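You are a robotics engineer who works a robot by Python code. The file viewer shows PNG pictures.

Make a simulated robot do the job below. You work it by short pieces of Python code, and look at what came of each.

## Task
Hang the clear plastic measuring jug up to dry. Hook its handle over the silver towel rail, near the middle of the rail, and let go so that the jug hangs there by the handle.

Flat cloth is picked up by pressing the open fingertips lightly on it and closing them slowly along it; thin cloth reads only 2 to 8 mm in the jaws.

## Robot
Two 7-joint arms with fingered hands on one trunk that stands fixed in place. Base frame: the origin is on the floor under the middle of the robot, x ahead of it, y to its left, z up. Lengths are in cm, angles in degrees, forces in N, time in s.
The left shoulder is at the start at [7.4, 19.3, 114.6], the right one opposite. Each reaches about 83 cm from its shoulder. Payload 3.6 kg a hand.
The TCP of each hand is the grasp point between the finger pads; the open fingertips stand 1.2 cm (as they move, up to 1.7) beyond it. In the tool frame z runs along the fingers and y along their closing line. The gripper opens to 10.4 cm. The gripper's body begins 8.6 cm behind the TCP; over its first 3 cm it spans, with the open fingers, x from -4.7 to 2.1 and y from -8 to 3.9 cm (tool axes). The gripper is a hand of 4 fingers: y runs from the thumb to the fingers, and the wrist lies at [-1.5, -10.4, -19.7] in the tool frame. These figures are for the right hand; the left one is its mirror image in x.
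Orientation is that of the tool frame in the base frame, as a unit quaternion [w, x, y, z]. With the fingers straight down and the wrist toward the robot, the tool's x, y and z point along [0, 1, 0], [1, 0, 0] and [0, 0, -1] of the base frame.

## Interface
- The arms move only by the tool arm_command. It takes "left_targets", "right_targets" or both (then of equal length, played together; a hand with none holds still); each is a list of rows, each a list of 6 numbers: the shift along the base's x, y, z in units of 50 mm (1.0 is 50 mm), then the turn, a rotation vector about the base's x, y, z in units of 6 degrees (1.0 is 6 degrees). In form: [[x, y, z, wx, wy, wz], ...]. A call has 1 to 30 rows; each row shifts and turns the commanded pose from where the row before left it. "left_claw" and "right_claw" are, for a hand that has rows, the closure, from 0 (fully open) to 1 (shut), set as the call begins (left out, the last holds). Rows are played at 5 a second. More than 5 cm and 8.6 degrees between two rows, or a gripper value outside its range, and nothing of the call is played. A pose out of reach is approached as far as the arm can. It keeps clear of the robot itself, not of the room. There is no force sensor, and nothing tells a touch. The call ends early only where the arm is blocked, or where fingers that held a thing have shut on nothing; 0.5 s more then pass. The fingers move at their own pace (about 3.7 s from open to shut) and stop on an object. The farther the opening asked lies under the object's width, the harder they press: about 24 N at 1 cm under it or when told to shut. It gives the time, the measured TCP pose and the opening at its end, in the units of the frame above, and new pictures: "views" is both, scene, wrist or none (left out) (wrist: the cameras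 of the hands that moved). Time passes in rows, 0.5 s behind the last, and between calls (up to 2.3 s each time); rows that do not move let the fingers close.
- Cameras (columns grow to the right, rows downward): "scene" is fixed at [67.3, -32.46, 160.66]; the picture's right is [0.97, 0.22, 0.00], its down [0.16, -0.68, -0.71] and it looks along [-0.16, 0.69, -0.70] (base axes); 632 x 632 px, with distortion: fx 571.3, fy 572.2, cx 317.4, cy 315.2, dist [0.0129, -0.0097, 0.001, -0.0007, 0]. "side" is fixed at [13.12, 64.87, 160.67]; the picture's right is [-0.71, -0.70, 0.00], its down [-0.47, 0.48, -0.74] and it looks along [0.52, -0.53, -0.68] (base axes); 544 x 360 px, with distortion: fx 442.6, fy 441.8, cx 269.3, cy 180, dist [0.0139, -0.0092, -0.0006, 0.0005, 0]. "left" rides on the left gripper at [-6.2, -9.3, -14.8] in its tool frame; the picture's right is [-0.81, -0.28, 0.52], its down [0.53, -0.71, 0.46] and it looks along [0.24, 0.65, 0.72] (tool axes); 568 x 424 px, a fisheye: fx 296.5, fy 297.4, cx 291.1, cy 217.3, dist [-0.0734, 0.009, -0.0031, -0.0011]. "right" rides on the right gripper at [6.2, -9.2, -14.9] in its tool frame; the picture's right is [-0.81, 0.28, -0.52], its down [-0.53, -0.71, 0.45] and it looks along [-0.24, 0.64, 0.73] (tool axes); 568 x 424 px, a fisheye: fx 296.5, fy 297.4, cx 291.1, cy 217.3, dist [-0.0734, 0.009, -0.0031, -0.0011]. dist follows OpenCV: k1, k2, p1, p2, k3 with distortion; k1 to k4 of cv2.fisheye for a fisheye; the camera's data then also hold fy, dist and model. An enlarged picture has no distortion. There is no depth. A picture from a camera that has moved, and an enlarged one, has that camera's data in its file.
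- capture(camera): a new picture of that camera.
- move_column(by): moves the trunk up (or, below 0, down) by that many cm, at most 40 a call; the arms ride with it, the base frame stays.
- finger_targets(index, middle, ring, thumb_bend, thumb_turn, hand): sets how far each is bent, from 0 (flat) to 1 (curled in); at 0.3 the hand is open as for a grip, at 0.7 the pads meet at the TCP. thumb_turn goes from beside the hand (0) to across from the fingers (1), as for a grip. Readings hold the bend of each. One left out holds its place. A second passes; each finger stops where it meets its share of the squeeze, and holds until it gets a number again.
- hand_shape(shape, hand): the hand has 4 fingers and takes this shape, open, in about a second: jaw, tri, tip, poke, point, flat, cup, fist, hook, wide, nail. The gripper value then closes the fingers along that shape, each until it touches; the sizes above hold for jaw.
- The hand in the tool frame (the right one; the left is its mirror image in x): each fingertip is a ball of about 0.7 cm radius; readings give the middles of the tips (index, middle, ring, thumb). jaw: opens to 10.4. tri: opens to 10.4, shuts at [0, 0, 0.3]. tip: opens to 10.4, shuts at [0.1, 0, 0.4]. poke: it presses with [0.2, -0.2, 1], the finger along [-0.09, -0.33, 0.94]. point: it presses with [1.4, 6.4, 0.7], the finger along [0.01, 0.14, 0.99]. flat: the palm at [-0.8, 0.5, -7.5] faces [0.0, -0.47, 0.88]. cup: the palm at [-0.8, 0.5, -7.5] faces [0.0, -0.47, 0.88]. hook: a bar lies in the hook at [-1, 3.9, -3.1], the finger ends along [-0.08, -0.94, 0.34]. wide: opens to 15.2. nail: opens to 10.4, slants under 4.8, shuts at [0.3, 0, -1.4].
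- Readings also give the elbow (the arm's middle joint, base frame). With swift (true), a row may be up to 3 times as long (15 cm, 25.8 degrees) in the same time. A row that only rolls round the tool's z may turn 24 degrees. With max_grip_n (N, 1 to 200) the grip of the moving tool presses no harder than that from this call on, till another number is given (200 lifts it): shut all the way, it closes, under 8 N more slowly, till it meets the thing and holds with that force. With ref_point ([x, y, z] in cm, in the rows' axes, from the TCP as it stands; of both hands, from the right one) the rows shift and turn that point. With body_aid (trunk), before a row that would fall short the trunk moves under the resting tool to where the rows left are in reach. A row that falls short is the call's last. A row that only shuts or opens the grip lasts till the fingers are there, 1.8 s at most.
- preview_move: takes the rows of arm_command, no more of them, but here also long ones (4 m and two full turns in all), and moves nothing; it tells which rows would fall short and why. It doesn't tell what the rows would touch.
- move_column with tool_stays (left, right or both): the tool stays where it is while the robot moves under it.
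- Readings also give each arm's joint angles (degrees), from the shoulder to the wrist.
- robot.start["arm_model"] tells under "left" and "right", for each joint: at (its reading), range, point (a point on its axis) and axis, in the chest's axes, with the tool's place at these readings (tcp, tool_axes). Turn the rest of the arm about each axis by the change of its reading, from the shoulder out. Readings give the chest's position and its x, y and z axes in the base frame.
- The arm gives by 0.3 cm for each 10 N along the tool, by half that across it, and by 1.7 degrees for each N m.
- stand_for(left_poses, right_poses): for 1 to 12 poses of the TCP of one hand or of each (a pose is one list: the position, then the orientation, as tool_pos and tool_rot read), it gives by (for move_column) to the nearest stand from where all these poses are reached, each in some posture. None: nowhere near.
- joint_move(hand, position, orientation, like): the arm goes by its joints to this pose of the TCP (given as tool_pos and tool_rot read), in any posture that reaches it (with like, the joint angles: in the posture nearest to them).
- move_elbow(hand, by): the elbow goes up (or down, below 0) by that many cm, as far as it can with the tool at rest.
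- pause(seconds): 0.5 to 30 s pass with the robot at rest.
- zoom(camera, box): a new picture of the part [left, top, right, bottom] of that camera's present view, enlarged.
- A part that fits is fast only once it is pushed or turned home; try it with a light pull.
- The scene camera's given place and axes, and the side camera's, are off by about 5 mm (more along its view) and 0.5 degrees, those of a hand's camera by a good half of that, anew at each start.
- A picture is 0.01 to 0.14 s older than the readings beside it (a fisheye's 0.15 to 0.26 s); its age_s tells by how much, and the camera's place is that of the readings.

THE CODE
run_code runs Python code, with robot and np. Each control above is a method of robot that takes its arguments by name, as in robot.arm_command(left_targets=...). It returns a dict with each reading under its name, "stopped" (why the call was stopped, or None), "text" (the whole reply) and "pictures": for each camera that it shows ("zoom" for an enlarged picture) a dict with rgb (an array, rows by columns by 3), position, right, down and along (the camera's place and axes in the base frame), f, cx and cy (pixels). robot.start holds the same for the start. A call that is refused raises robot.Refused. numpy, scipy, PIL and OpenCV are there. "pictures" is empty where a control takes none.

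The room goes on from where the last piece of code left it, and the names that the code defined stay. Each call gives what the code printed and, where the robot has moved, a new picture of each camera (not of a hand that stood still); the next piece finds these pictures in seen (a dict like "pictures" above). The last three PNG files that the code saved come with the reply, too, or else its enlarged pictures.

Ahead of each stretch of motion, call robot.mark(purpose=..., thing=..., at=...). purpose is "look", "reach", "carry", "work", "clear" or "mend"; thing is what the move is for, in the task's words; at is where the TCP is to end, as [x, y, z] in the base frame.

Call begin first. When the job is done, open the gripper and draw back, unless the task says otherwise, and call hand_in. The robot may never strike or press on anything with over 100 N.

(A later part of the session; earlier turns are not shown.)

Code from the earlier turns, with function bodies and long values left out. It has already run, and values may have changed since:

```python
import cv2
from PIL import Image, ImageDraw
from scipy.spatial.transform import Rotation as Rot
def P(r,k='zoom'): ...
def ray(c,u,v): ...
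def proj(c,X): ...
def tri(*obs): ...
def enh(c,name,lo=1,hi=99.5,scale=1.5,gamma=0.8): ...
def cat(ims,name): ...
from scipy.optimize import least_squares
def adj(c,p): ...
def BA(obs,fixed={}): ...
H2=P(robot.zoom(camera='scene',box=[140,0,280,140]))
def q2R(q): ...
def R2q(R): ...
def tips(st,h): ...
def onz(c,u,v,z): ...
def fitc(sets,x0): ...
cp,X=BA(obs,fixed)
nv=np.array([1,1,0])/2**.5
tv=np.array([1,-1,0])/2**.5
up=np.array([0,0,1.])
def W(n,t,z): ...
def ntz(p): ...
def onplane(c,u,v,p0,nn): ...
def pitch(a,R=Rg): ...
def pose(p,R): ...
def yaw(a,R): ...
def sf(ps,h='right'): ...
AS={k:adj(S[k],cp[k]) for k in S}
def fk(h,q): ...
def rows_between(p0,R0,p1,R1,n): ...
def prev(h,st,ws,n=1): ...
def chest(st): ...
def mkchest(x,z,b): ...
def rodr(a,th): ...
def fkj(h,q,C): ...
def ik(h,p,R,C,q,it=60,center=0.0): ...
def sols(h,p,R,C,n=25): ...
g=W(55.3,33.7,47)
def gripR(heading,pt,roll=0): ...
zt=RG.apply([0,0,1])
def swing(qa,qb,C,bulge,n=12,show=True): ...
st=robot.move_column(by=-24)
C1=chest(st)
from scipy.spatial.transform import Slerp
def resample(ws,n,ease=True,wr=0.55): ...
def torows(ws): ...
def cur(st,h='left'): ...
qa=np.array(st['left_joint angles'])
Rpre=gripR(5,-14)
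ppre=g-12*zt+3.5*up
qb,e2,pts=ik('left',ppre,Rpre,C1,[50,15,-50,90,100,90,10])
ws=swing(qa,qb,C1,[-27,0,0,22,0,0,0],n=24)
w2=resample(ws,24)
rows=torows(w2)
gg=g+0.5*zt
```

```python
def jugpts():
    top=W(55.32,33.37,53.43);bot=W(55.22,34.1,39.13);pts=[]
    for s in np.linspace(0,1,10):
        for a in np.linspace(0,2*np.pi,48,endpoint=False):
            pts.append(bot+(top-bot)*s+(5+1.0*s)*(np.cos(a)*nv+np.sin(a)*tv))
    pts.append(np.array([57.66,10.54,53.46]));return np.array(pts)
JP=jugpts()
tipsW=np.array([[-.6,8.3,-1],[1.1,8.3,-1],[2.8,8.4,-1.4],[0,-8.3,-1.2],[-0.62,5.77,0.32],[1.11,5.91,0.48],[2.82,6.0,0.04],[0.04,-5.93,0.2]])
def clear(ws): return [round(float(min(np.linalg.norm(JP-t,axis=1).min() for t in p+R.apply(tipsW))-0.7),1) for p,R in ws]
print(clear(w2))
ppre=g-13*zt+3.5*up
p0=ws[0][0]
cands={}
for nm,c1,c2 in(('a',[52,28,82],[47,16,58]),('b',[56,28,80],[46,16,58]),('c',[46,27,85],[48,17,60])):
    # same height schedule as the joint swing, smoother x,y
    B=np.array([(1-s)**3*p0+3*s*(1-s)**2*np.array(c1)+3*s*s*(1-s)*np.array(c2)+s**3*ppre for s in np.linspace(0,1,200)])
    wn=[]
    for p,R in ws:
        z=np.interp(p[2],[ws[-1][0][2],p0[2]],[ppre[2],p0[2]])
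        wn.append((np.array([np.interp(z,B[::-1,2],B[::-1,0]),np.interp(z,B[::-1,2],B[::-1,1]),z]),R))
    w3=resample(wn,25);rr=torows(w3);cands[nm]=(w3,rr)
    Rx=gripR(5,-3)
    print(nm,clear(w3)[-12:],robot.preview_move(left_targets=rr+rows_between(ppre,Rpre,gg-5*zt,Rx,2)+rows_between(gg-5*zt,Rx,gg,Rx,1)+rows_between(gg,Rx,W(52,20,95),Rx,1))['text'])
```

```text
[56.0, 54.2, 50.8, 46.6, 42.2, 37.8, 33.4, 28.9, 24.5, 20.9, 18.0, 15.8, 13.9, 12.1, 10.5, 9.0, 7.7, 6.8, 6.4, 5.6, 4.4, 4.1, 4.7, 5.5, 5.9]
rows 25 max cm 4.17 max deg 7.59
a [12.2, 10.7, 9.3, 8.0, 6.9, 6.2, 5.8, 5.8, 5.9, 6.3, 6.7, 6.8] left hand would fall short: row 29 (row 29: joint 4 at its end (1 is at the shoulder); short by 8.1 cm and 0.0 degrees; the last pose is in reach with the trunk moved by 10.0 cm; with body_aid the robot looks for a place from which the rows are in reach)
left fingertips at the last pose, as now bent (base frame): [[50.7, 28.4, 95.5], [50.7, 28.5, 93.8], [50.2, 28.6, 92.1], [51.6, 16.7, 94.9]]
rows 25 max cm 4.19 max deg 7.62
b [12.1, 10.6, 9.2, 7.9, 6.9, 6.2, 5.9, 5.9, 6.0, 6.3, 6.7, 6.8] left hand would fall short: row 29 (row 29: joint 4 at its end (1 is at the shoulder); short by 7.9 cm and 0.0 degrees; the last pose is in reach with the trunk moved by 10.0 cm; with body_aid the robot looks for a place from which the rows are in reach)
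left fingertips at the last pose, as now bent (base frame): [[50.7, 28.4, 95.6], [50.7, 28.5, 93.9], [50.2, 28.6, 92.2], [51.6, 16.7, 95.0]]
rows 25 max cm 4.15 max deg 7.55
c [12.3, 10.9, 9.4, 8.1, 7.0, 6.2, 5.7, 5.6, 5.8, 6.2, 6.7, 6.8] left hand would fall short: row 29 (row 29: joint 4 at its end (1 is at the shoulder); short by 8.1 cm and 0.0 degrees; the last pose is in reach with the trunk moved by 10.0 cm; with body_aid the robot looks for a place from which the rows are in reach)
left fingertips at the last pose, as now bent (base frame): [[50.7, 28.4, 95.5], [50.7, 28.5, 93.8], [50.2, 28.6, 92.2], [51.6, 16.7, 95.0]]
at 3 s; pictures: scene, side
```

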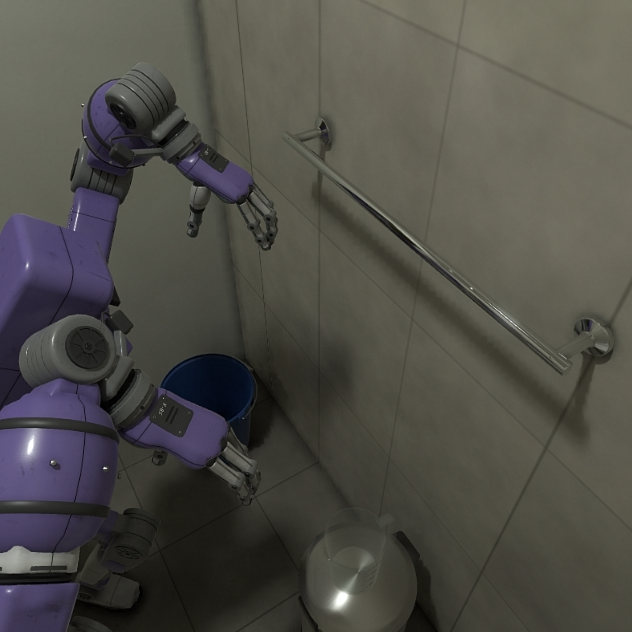

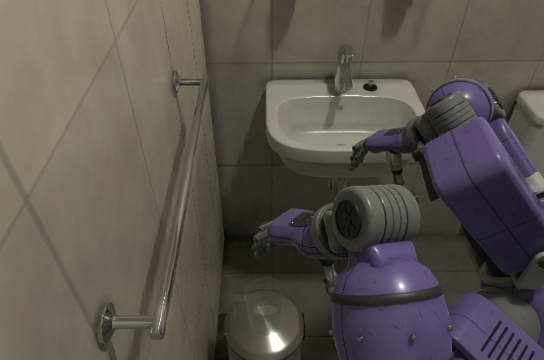

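```python
st=robot.hand_shape(shape='wide',hand='left')
st=robot.arm_command(left_targets=cands['a'][1])
print(st['stopped']);print(st['text'])
```

```text
None
time: 10.7
left_tool_pos: [50.06, 14.19, 51.62]
left_tool_rot: [0.615, -0.035, 0.787, 0.026]
left_gripper_width: 15.2
left_shape: wide
left_bend: [0.14, 0.16, 0.13, 0.0, 1.0]
left_fingertips: [[-0.65, 8.22, -1.36], [1.09, 8.31, -1.33], [2.83, 8.36, -1.72], [-0.14, -8.28, -1.51]]
left_joint angles: [31.1, 3.1, -36.4, 98.2, 96.3, 79.0, -7.4]
left_elbow: [8.72, 19.14, 59.36]
right_tool_pos: [45.43, -0.19, 98.28]
right_tool_rot: [0.001, 0.707, 0.707, 0.001]
right_gripper_width: 10.37
right_shape: jaw
right_bend: [0.3, 0.3, 0.3, 0.3, 0.97]
right_fingertips: [[0.55, 5.81, 0.29], [-1.08, 5.86, 0.45], [-2.79, 5.92, -0.02], [-0.03, -5.95, 0.17]]
right_joint angles: [160.6, 20.2, -63.0, 109.3, -91.0, 115.1, -93.2]
right_elbow: [38.91, -27.78, 105.57]
left joints allow a turn about the tool's z of: [30.0, -90.0]
trunk travel left (down, up): [-13.9, 39.7]
chest position: [11.25, 0.01, 91.89]
chest axes: [[0.732, -0.0001, -0.6813], [0.0, 1.0, -0.0002], [0.6813, 0.0001, 0.732]]
at 11 s; pictures: scene, left, side
```

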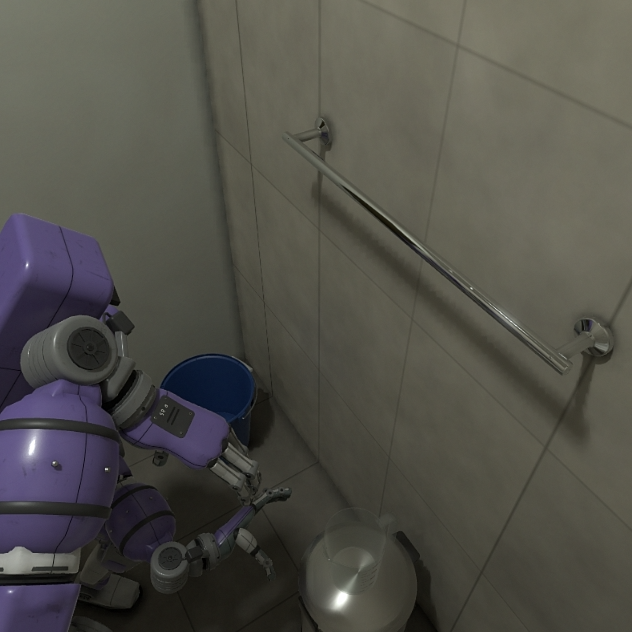

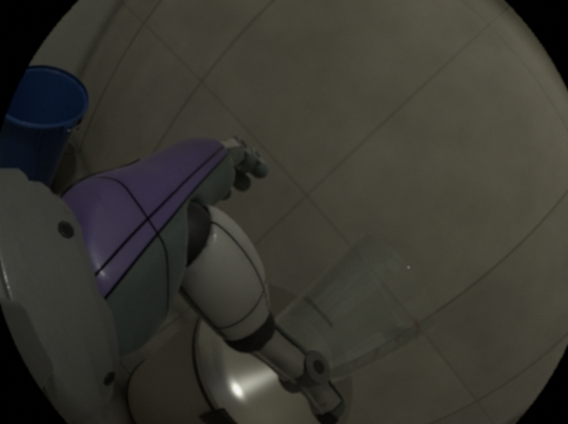

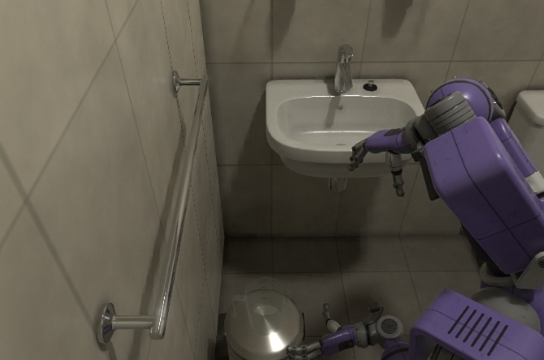

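```python
# hand camera correction carried in the tool frame
def adjhand(c,st,h='left'):
    D=q2R(st[h+'_tool_rot'])*q2R(robot.start[h+'_tool_rot']).inv()
    return adj(c,np.concatenate([D.apply(cp[h][:3]),D.apply(cp[h][3:])]))
# jug frame: origin rim centre, x to the handle, z up the axis
def jugmodel():
    a=np.linspace(0,2*np.pi,73)
    rr=5.93+1.2*np.exp(-((a-np.pi)/0.33)**2)
    rimc=np.stack([rr*np.cos(a),rr*np.sin(a),0*a],1)
    base=np.stack([5*np.cos(a),5*np.sin(a),0*a-14.3],1)
    hc=np.array([[5.7,0,-1.25],[8.3,0,-1.25],[9.2,0,-1.75],[9.65,0,-3],[9.5,0,-7.7],[9.4,0,-11],[9.45,0,-12.8]])
    return [rimc,base,hc]
def overlay(c,Tp,TR,scale=1,extra=[],**k):
    im=enh(c,None,scale=scale,**k);d=ImageDraw.Draw(im)
    for L in jugmodel():
        for u,v in proj(c,Tp+TR.apply(L))*scale: d.ellipse([u-1.3,v-1.3,u+1.3,v+1.3],fill='red')
    for L in extra:
        for u,v in proj(c,L)*scale: d.ellipse([u-1.5,v-1.5,u+1.5,v+1.5],fill='blue')
    return im
top=W(55.32,33.37,53.43);ax=top-W(55.22,34.1,39.13);ax/=np.linalg.norm(ax)
xh=nv-ax*(nv@ax);xh/=np.linalg.norm(xh);RJ0=Rot.from_matrix(np.stack([xh,np.cross(ax,xh),ax],1))
L1=adjhand(P(robot.zoom(camera='left',box=[255,215,455,415])),st)
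S1=adj(P(robot.zoom(camera='scene',box=[225,440,415,630])),cp['scene'])
cat([enh(L1,None,scale=1.6,lo=10,hi=97),overlay(L1,top,RJ0,1.6,lo=10,hi=97,extra=[tips(st,'left')])],'a.png')
overlay(S1,top,RJ0,1.5,extra=[tips(st,'left')]).save('b.png')
```

```text
a.png 0 (908, 908)
a.png 908 (908, 908)
at 11 s; pictures: a.png, b.png
```

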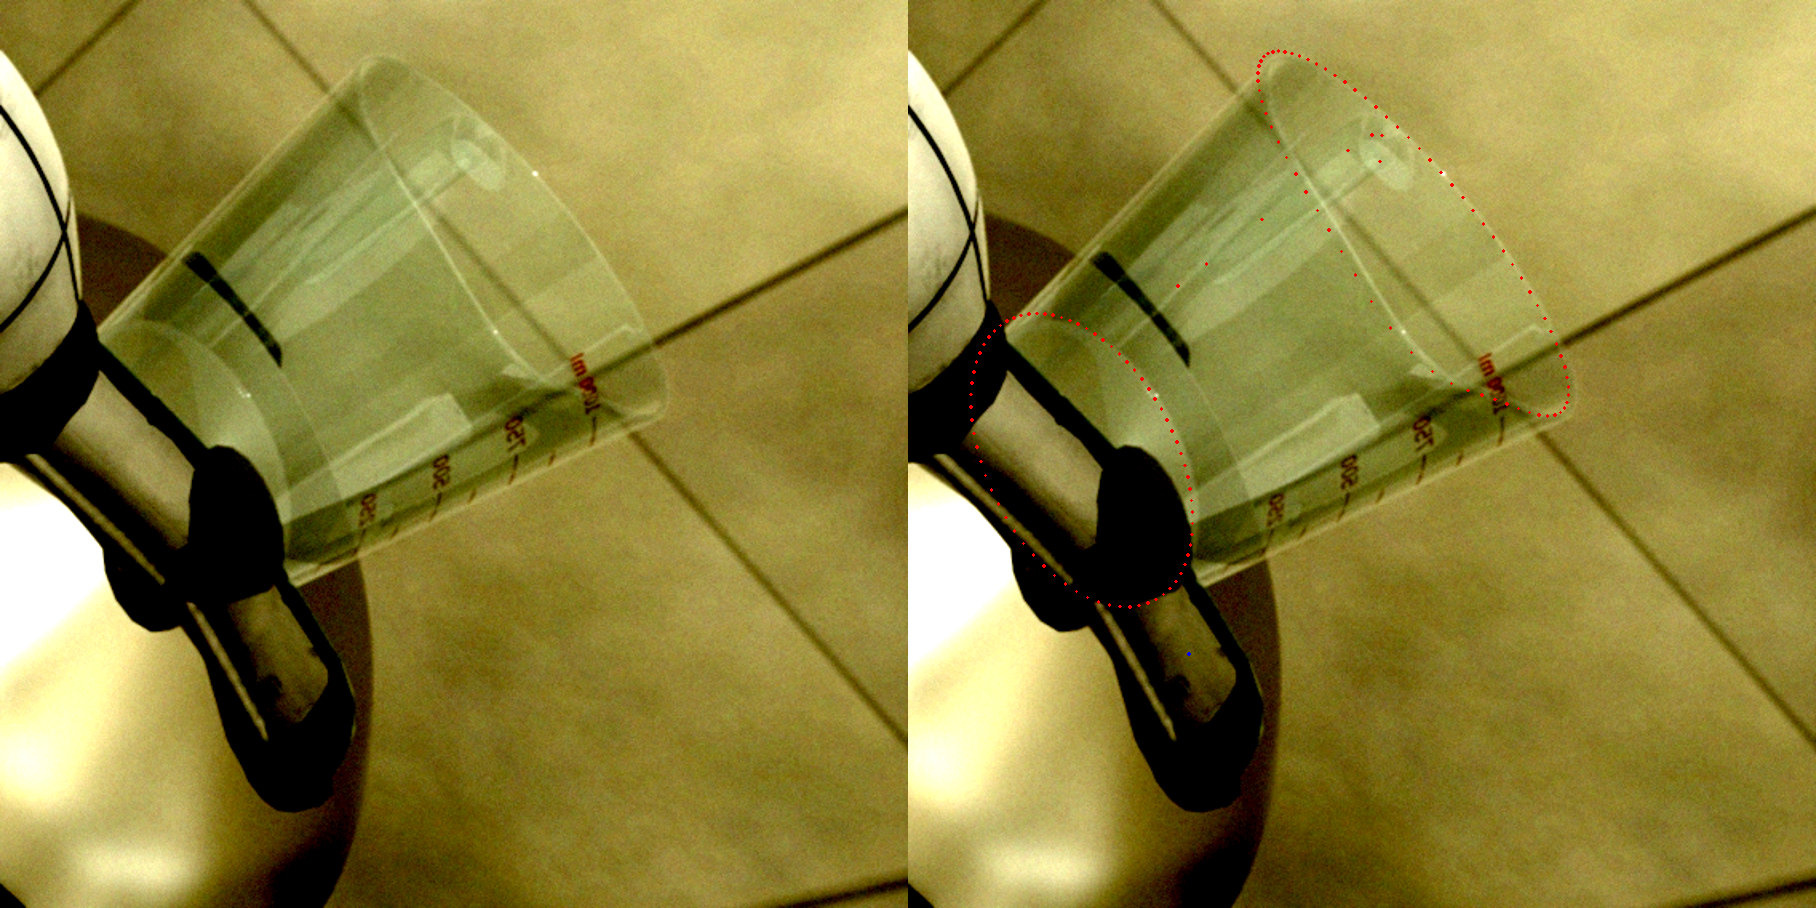

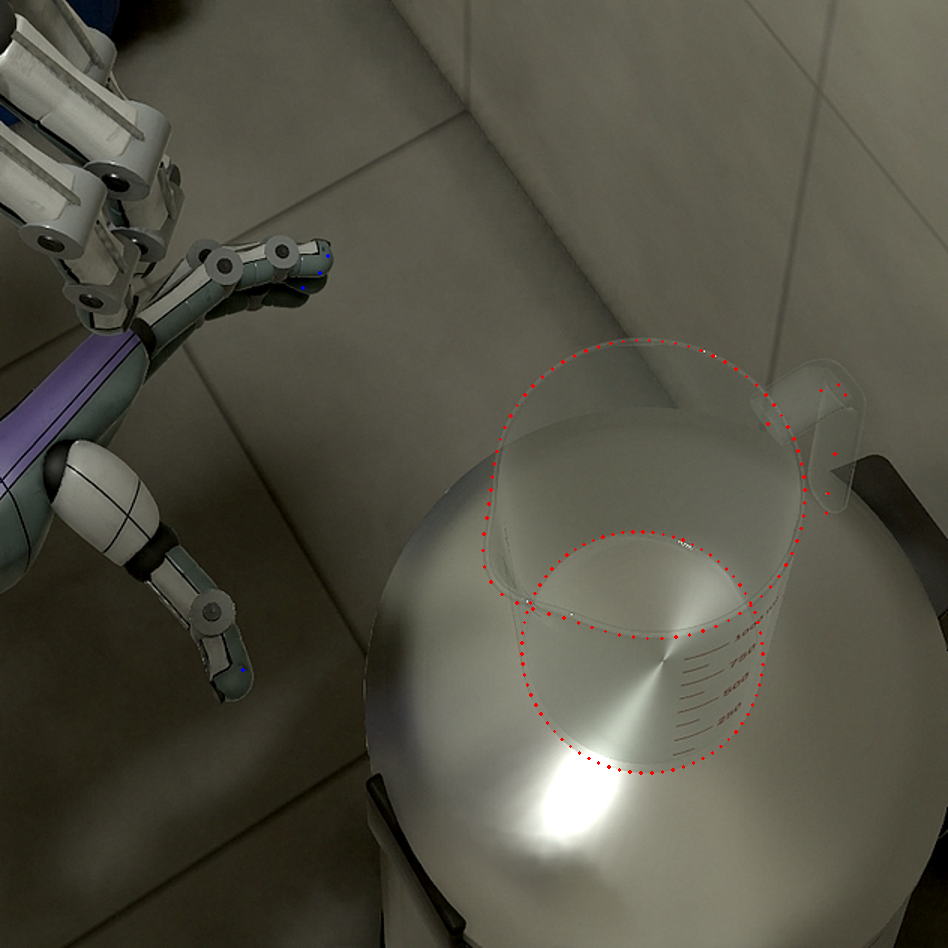

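```python
def rect(c,p,R,x=0,ys=(-12,12),zs=(-14,8),k=36):
    Y,Z=np.meshgrid(np.arange(ys[0],ys[1],1/k),np.arange(zs[1],zs[0],-1/k))
    pts=p+R.apply(np.stack([np.full(Y.size,x),Y.ravel(),Z.ravel()],1))
    uv=proj(c,pts).astype(np.float32)
    a=cv2.remap(np.array(enh(c,None,scale=1)),uv[:,0].reshape(Y.shape),uv[:,1].reshape(Y.shape),cv2.INTER_CUBIC)
    im=Image.fromarray(a);d=ImageDraw.Draw(im)
    for y in range(ys[0],ys[1],2):
        d.text(((y-ys[0])*k,2),str(y),fill='yellow')
        for z in range(zs[0],zs[1],2):
            u,v=(y-ys[0])*k,(zs[1]-z)*k;d.ellipse([u-1.5,v-1.5,u+1.5,v+1.5],fill='yellow')
            if y==ys[0]: d.text((4,v),str(z),fill='yellow')
    for (y,z),col in(((0,0),'red'),((0,-1.5),'blue')):
        u,v=(y-ys[0])*k,(zs[1]-z)*k;r=5.4*k;d.ellipse([u-r,v-r,u+r,v+r],outline=col)
    return im
cat([rect(adj(H2,cp['scene']),*cur(robot.start),x=-0.2),rect(S1,*cur(st),x=-0.2)],'a.png')
```

```text
a.png 0 (864, 792)
a.png 864 (864, 792)
at 11 s; pictures: a.png
```

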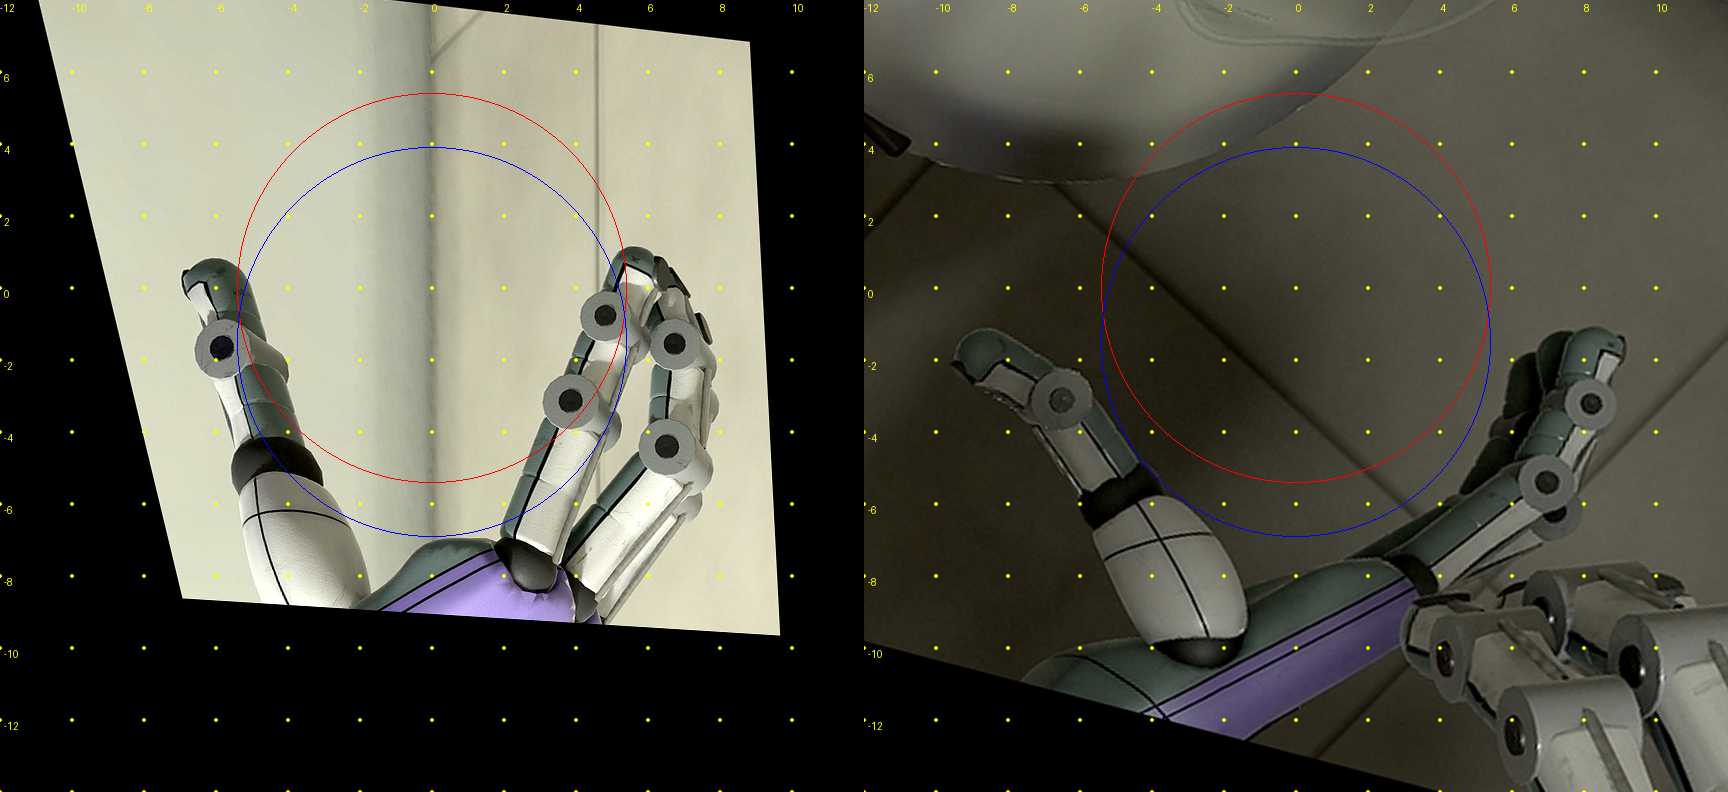

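```python
cmdp,cmdR=cands['a'][0][-1]
RG=gripR(5,-1,-2)
axpt=top+ax*(46.5-top[2])/ax[2]
pG=axpt-RG.apply([0,0.6,-0.5]);print(axpt,pG,RG.inv().apply(ax))
def bez(pts,n=20):
    out=[]
    for s in np.linspace(0,1,n+1):
        q=[np.array(p,float) for p in pts]
        while len(q)>1:q=[a*(1-s)+b*s for a,b in zip(q[:-1],q[1:])]
        out.append(q[0])
    return out
def curve(pts,R0,R1,n,rend=1.0,rstart=0.0):
    ps=bez(pts,40);sl=Slerp([0,1],Rot.concatenate([R0,R1]))
    return resample([(p,sl(float(np.clip((s-rstart)/(rend-rstart),0,1)))) for p,s in zip(ps,np.linspace(0,1,41))],n)
w=curve([cmdp,pG-RG.apply([0,0,8]),pG],cmdR,RG,10,rend=.8)
rows=torows(w)
tipsW=tipsW[:4];print(clear(w))
pv=robot.preview_move(left_targets=rows);print(pv['text'])
if pv['text'].startswith('every'):
    robot.mark(purpose='reach',thing='clear plastic measuring jug',at=[float(a) for a in pG.round(1)])
    st=robot.arm_command(left_targets=rows);cmdp,cmdR=w[-1]
    print(st['stopped'],st['left_tool_pos'],st['left_tool_rot'],st['left_joint angles'])
    S1=adj(P(robot.zoom(camera='scene',box=[270,480,420,630])),cp['scene'])
    overlay(S1,top,RJ0,1.5,extra=[tips(st,'left')]).save('b.png')
```

```text
[62.92918556 15.23657374 46.5       ] [63.4798327  14.68282412 46.51221031] [-0.99895618  0.00868524 -0.04484541]
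rows 10 max cm 1.75 max deg 2.02
[8.8, 8.4, 7.8, 6.7, 5.5, 4.4, 3.4, 2.5, 1.8, 1.5, 1.5]
every row is in reach
left fingertips at the last pose, as now bent (base frame): [[61.3, 22.7, 46.8], [61.4, 22.8, 45.1], [61.0, 22.7, 43.4], [62.7, 6.3, 46.9]]
None [63.55, 14.83, 46.45] [0.701, -0.044, 0.711, 0.018] [62.6, -1.5, -45.0, 45.7, 100.8, 79.1, 29.7]
at 13 s; pictures: scene, left, side, b.png
```

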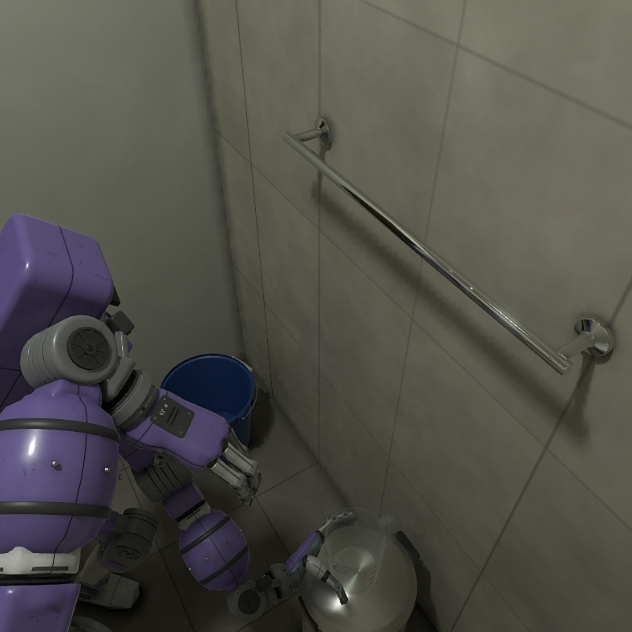

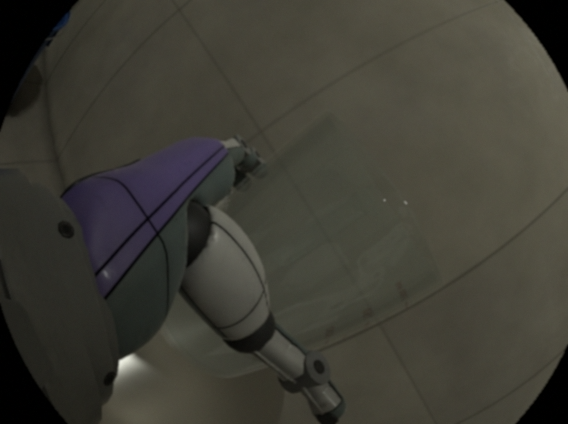

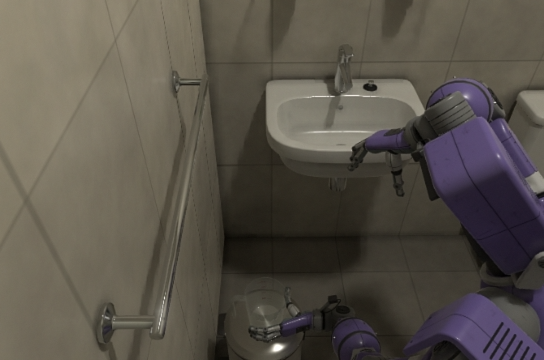

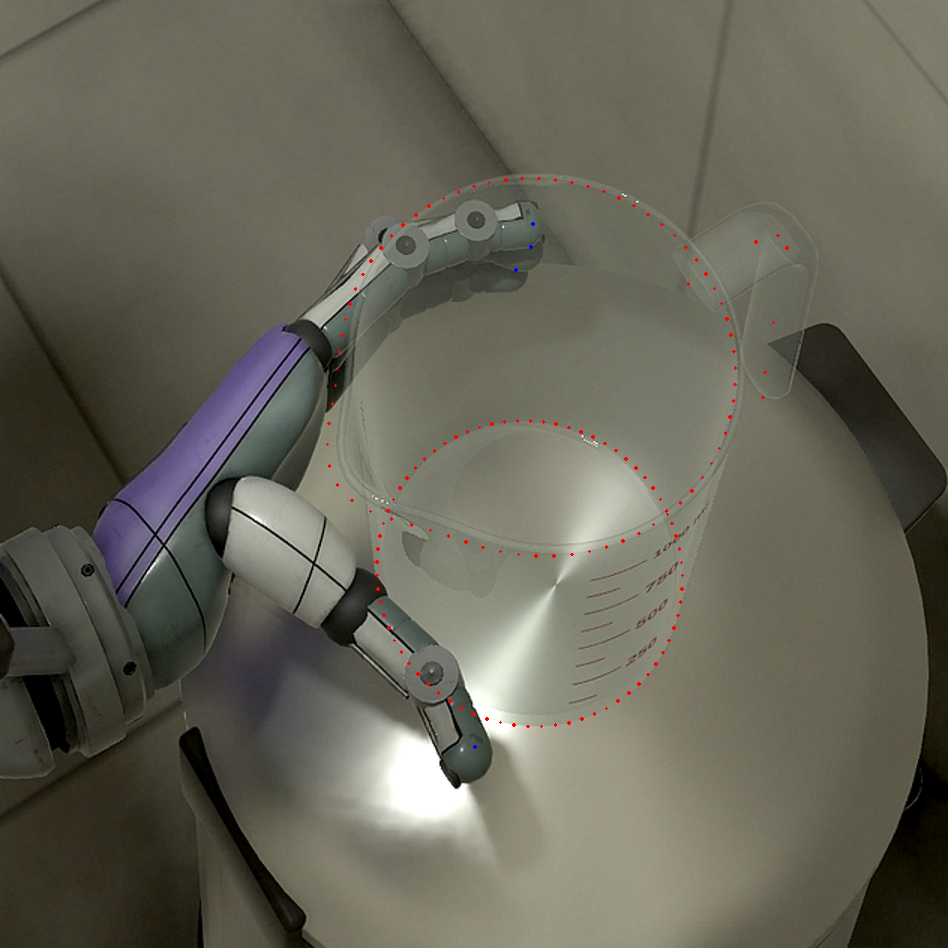

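```python
st=robot.arm_command(left_targets=[[0]*6]*2,left_claw=1.0,max_grip_n=12)
print(st['stopped']);print(st['text'])
S1=adj(P(robot.zoom(camera='scene',box=[270,480,420,630])),cp['scene'])
S2=adj(P(robot.zoom(camera='side',box=[215,270,305,360])),cp['side'])
L1=adjhand(P(robot.zoom(camera='left',box=[150,100,460,410])),st)
cat([overlay(S1,top,RJ0,1.4,extra=[tips(st,'left')]),overlay(L1,top,RJ0,1.5,lo=10,hi=97)],'a.png')
overlay(S2,top,RJ0,2,extra=[tips(st,'left')]).save('b.png')
```

```text
None
time: 15.9
left_tool_pos: [63.54, 14.82, 46.44]
left_tool_rot: [0.701, -0.044, 0.711, 0.018]
left_gripper_width: 10.51
left_shape: wide
left_bend: [0.31, 0.35, 0.35, 0.38, 0.96]
left_fingertips: [[-0.6, 5.64, 0.43], [1.1, 5.3, 0.44], [2.77, 5.26, -0.04], [-0.21, -6.54, -0.08]]
left_joint angles: [62.5, -1.5, -45.0, 45.8, 100.8, 79.0, 29.7]
left_elbow: [25.28, 16.25, 61.64]
right_tool_pos: [45.43, -0.2, 98.29]
right_tool_rot: [0.001, 0.707, 0.707, 0.001]
right_gripper_width: 10.37
right_shape: jaw
right_bend: [0.3, 0.3, 0.3, 0.3, 0.97]
right_fingertips: [[0.55, 5.81, 0.29], [-1.08, 5.86, 0.45], [-2.79, 5.92, -0.02], [-0.03, -5.95, 0.17]]
right_joint angles: [160.7, 20.2, -63.0, 109.2, -91.0, 115.1, -93.2]
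right_elbow: [38.91, -27.78, 105.57]
left joints allow a turn about the tool's z of: [20.0, -90.0]
trunk travel left (down, up): [-13.9, 39.7]
chest position: [11.26, 0.0, 91.86]
chest axes: [[0.7318, 0.0, -0.6815], [0.0, 1.0, 0.0], [0.6815, 0.0, 0.7318]]
a.png 0 (884, 884)
a.png 884 (852, 852)
at 16 s; pictures: scene, left, side, a.png, b.png
```

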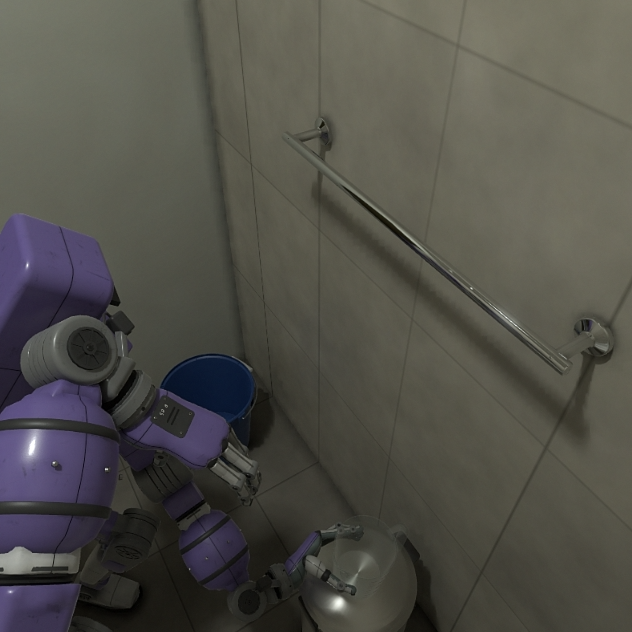

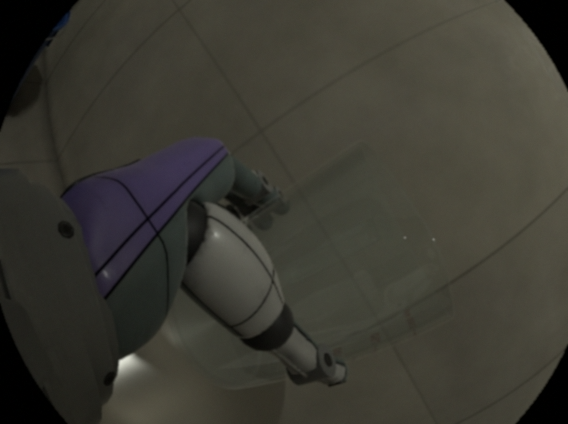

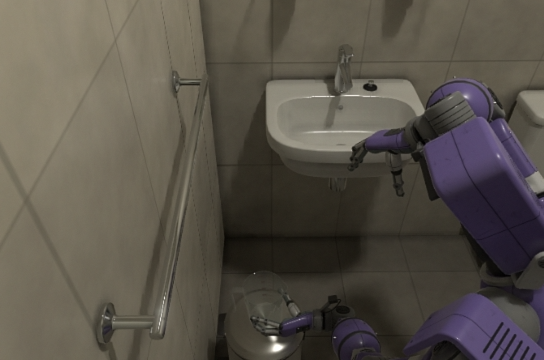

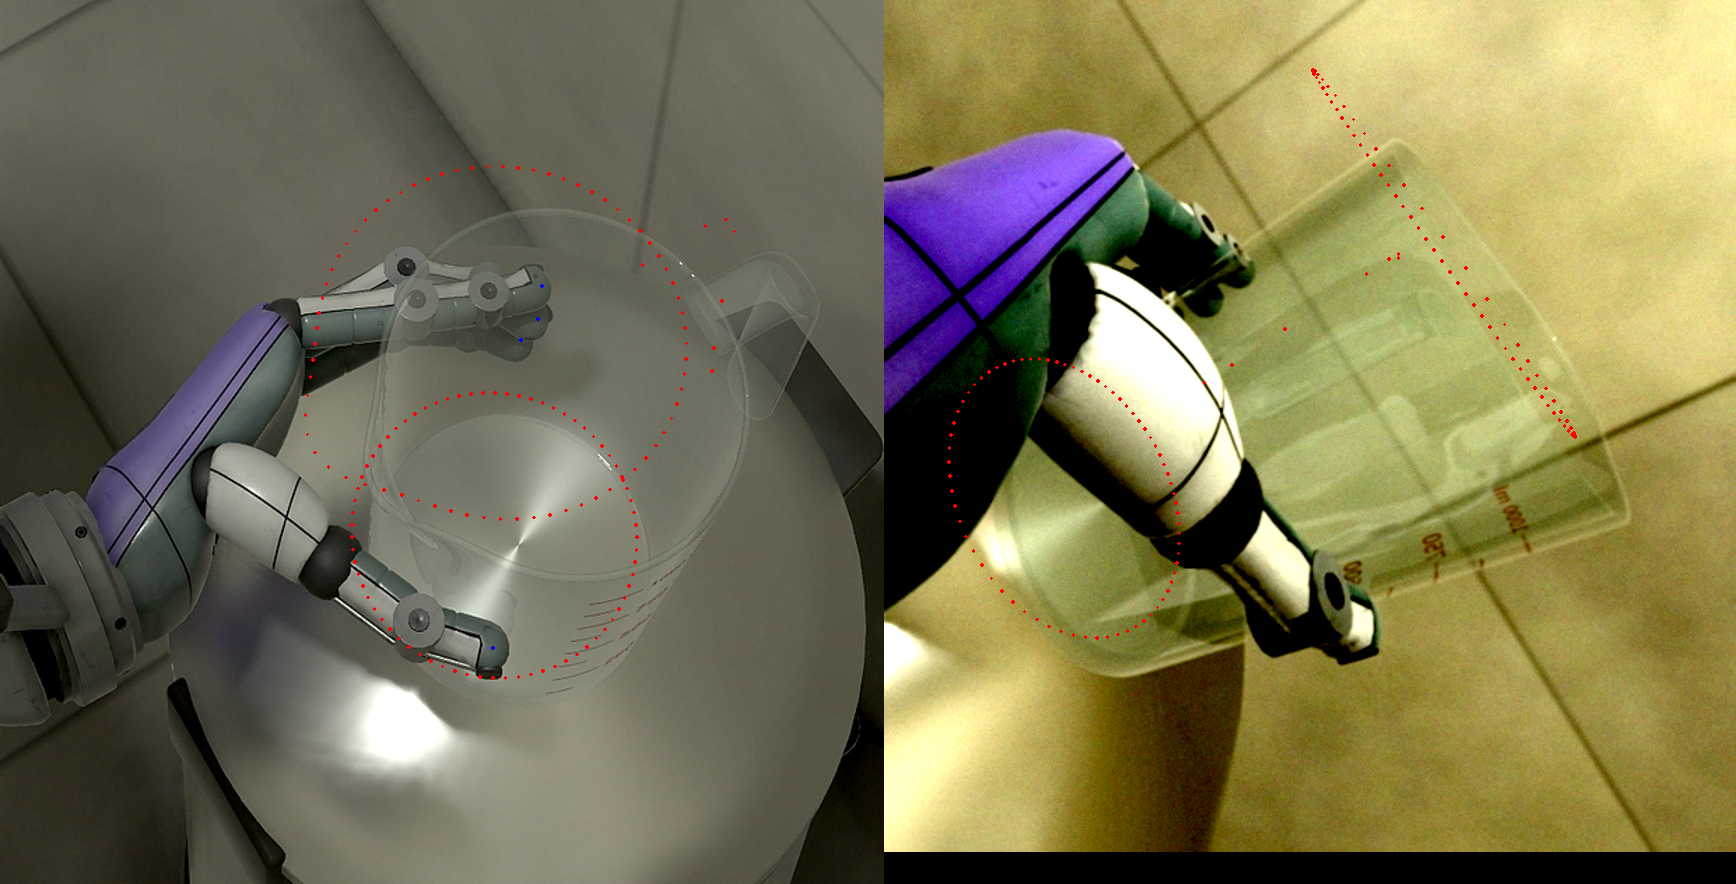

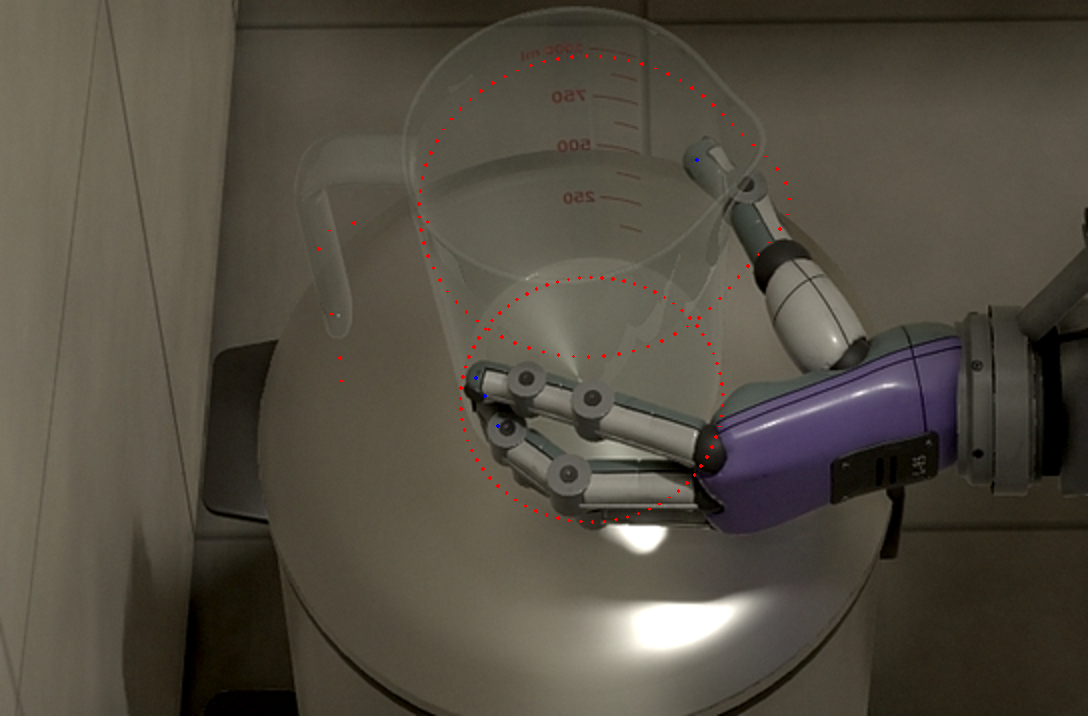

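```python
def dense():
    a=np.linspace(0,2*np.pi,721)
    rr=5.97+1.15*np.exp(-((a-np.pi)/0.33)**2)
    return {'rim':np.stack([rr*np.cos(a),rr*np.sin(a),0*a],1),'base':np.stack([5*np.cos(a),5*np.sin(a),0*a-14.3],1)}
DM=dense()
KP={'tip':RJ0.inv().apply(np.array([69.95,21.79,41.01])-top),'root':RJ0.inv().apply(np.array([66.59,19.67,52.23])-top),'spout':np.array([-7.1,0,0])}
KP['tip'][1]=0;KP['root'][1]=0
print(KP)
def segd(uv,q):
    a,b=uv[:-1],uv[1:];d=b-a;t=np.clip(((q-a)*d).sum(1)/((d*d).sum(1)+1e-12),0,1);e=q-(a+t[:,None]*d);i=np.argmin((e*e).sum(1))
    return np.linalg.norm(e[i])*np.sign(d[i,0]*e[i,1]-d[i,1]*e[i,0])
def fitjug(data,p0,R0):
    def r(x):
        p=p0+x[:3];R=Rot.from_rotvec(x[3:])*R0;out=[]
        for c,sc,kind,pts in data:
            k=((p-c['position'])@c['along'])/c['f']
            if kind in DM:
                uv=proj(c,p+R.apply(DM[kind]));out+=[segd(uv,np.array(q)/sc)*k for q in pts]
            else: out+=list((proj(c,p+R.apply(KP[kind]))[0]-np.array(pts)/sc)*k*(0.4 if kind=='spout' else 1.5))
        return np.array(out)
    s=least_squares(r,np.zeros(6));print('rms',np.sqrt((s.fun**2).mean()).round(3),'max',np.abs(s.fun).max().round(2))
    return p0+s.x[:3],Rot.from_rotvec(s.x[3:])*R0
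data=[(S1,1.4,'rim',[(550,211),(470,226),(410,285),(680,263),(732,330),(746,400),(715,495),(650,558),(570,579)]),
(S1,1.4,'base',[(510,414),(440,432),(604,461),(648,545),(540,706)]),(S1,1.4,'tip',(759,413)),(S1,1.4,'root',(708,324)),
(S2,2,'rim',[(580,8),(500,23),(435,70),(405,150),(440,232),(500,272),(570,281),(650,262),(670,33)]),(S2,2,'base',[(590,257),(531,276),(690,306)]),(S2,2,'tip',(338,331)),(S2,2,'spout',(765,135)),
(L1,1.5,'rim',[(1398-884,140),(1628-884,515),(1554-884,337)])]
pJ,RJ=fitjug(data,top,RJ0)
def inhand(pJ,RJ,st):
    p,R=cur(st);a=R.inv().apply(pJ-p);B=R.inv()*RJ;axx=B.apply([0,0,1])
    print('rim ntz',ntz(pJ),'axis ntz',ntz(RJ.apply([0,0,100])),'handle dir',ntz(RJ.apply([100,0,0])))
    print('in tool: rim',a.round(2),'axis',axx.round(3),'axis at x=0',(a-axx*a[0]/axx[0]).round(2),'handle',B.apply([1,0,0]).round(3))
    return a,B
hp,hR=inhand(pJ,RJ,st)
cat([overlay(S1,pJ,RJ,1.4),overlay(L1,pJ,RJ,1.5,lo=10,hi=97)],'a.png')
rect(S1,*cur(st),x=-0.2).save('b.png')
```

```text
{'tip': array([  9.63661213,   0.        , -12.37173588]), 'root': array([ 5.68319359,  0.        , -1.14896083]), 'spout': array([-7.1,  0. ,  0. ])}
rms 0.134 max 0.33
rim ntz [55.93 35.8  53.66] axis ntz [ 4.93  4.26 99.79] handle dir [99.5   8.47 -5.28]
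in tool: rim [-7.21 -0.96  1.15] axis [-0.998 -0.037  0.049] axis at x=0 [ 0.   -0.69  0.79] handle [0.019 0.576 0.817]
a.png 0 (884, 884)
a.png 884 (852, 852)
at 16 s; pictures: a.png, b.png
```

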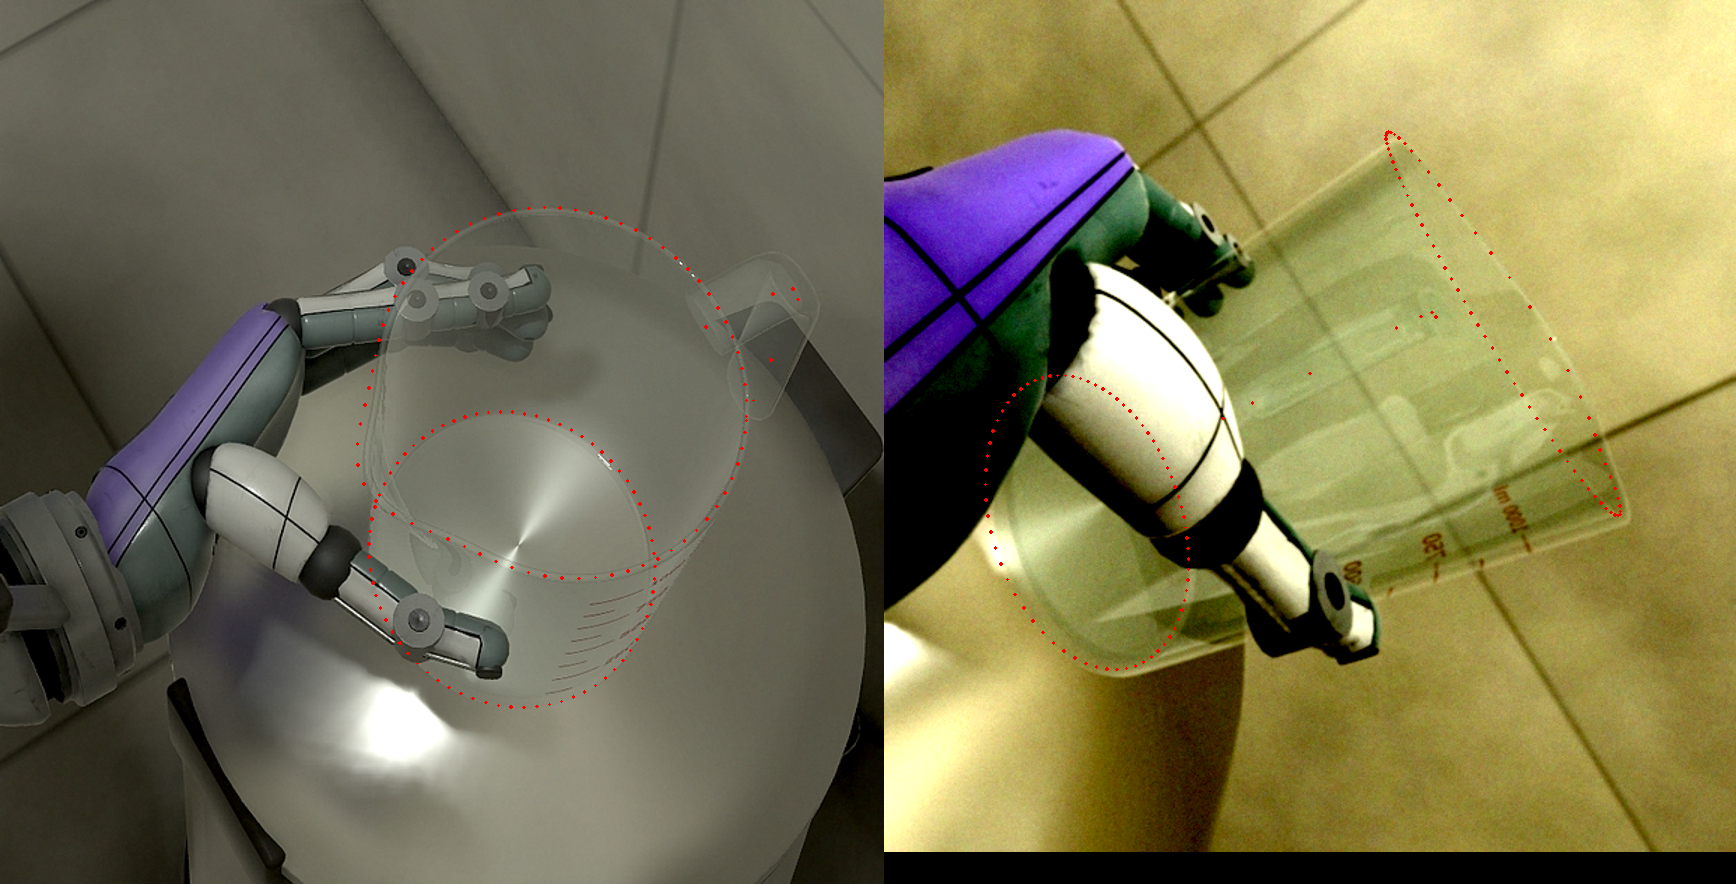

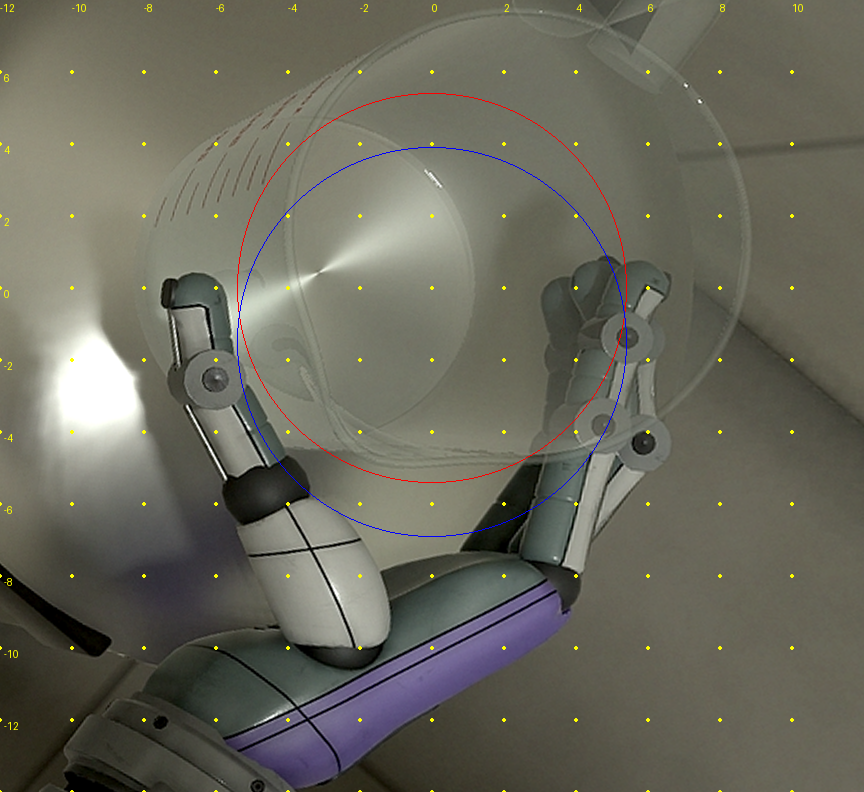

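```python
robot.mark(purpose='carry',thing='clear plastic measuring jug',at=[float(a) for a in W(61,20,105).round(1)])
st=robot.arm_command(left_targets=[[0,0,.08,0,0,0],[0,0,.14,0,0,0],[0,0,.18,0,0,0]]);cmdp=cmdp+2*up
def brief(st): print(st['stopped'],st['time'],st['left_tool_pos'],st['left_tool_rot'],st['left_gripper_width'],st['left_bend'],st['left_fingertips'],st['left_joint angles'],st['left_elbow'])
brief(st)
def jugnow(st):
    p,R=cur(st);return p+R.apply(hp),R*hR
Lold=L1
S1=adj(P(robot.zoom(camera='scene',box=[270,480,420,630])),cp['scene'])
L1=adjhand(P(robot.zoom(camera='left',box=[150,100,460,410])),st)
cat([overlay(S1,*jugnow(st),1.4),overlay(L1,*jugnow(st),1.5,lo=10,hi=97)],'a.png')
```

```text
None 16.9 [63.45, 14.66, 48.46] [0.7, -0.045, 0.712, 0.018] 10.5 [0.32, 0.35, 0.35, 0.21, 0.97] [[-0.61, 5.55, 0.37], [1.1, 5.3, 0.44], [2.77, 5.26, -0.04], [0.03, -6.41, -0.17]] [60.2, 0.6, -43.9, 55.2, 101.4, 79.4, 23.1] [24.27, 17.47, 61.22]
a.png 0 (884, 884)
a.png 884 (852, 852)
at 17 s; pictures: scene, left, side, a.png
```

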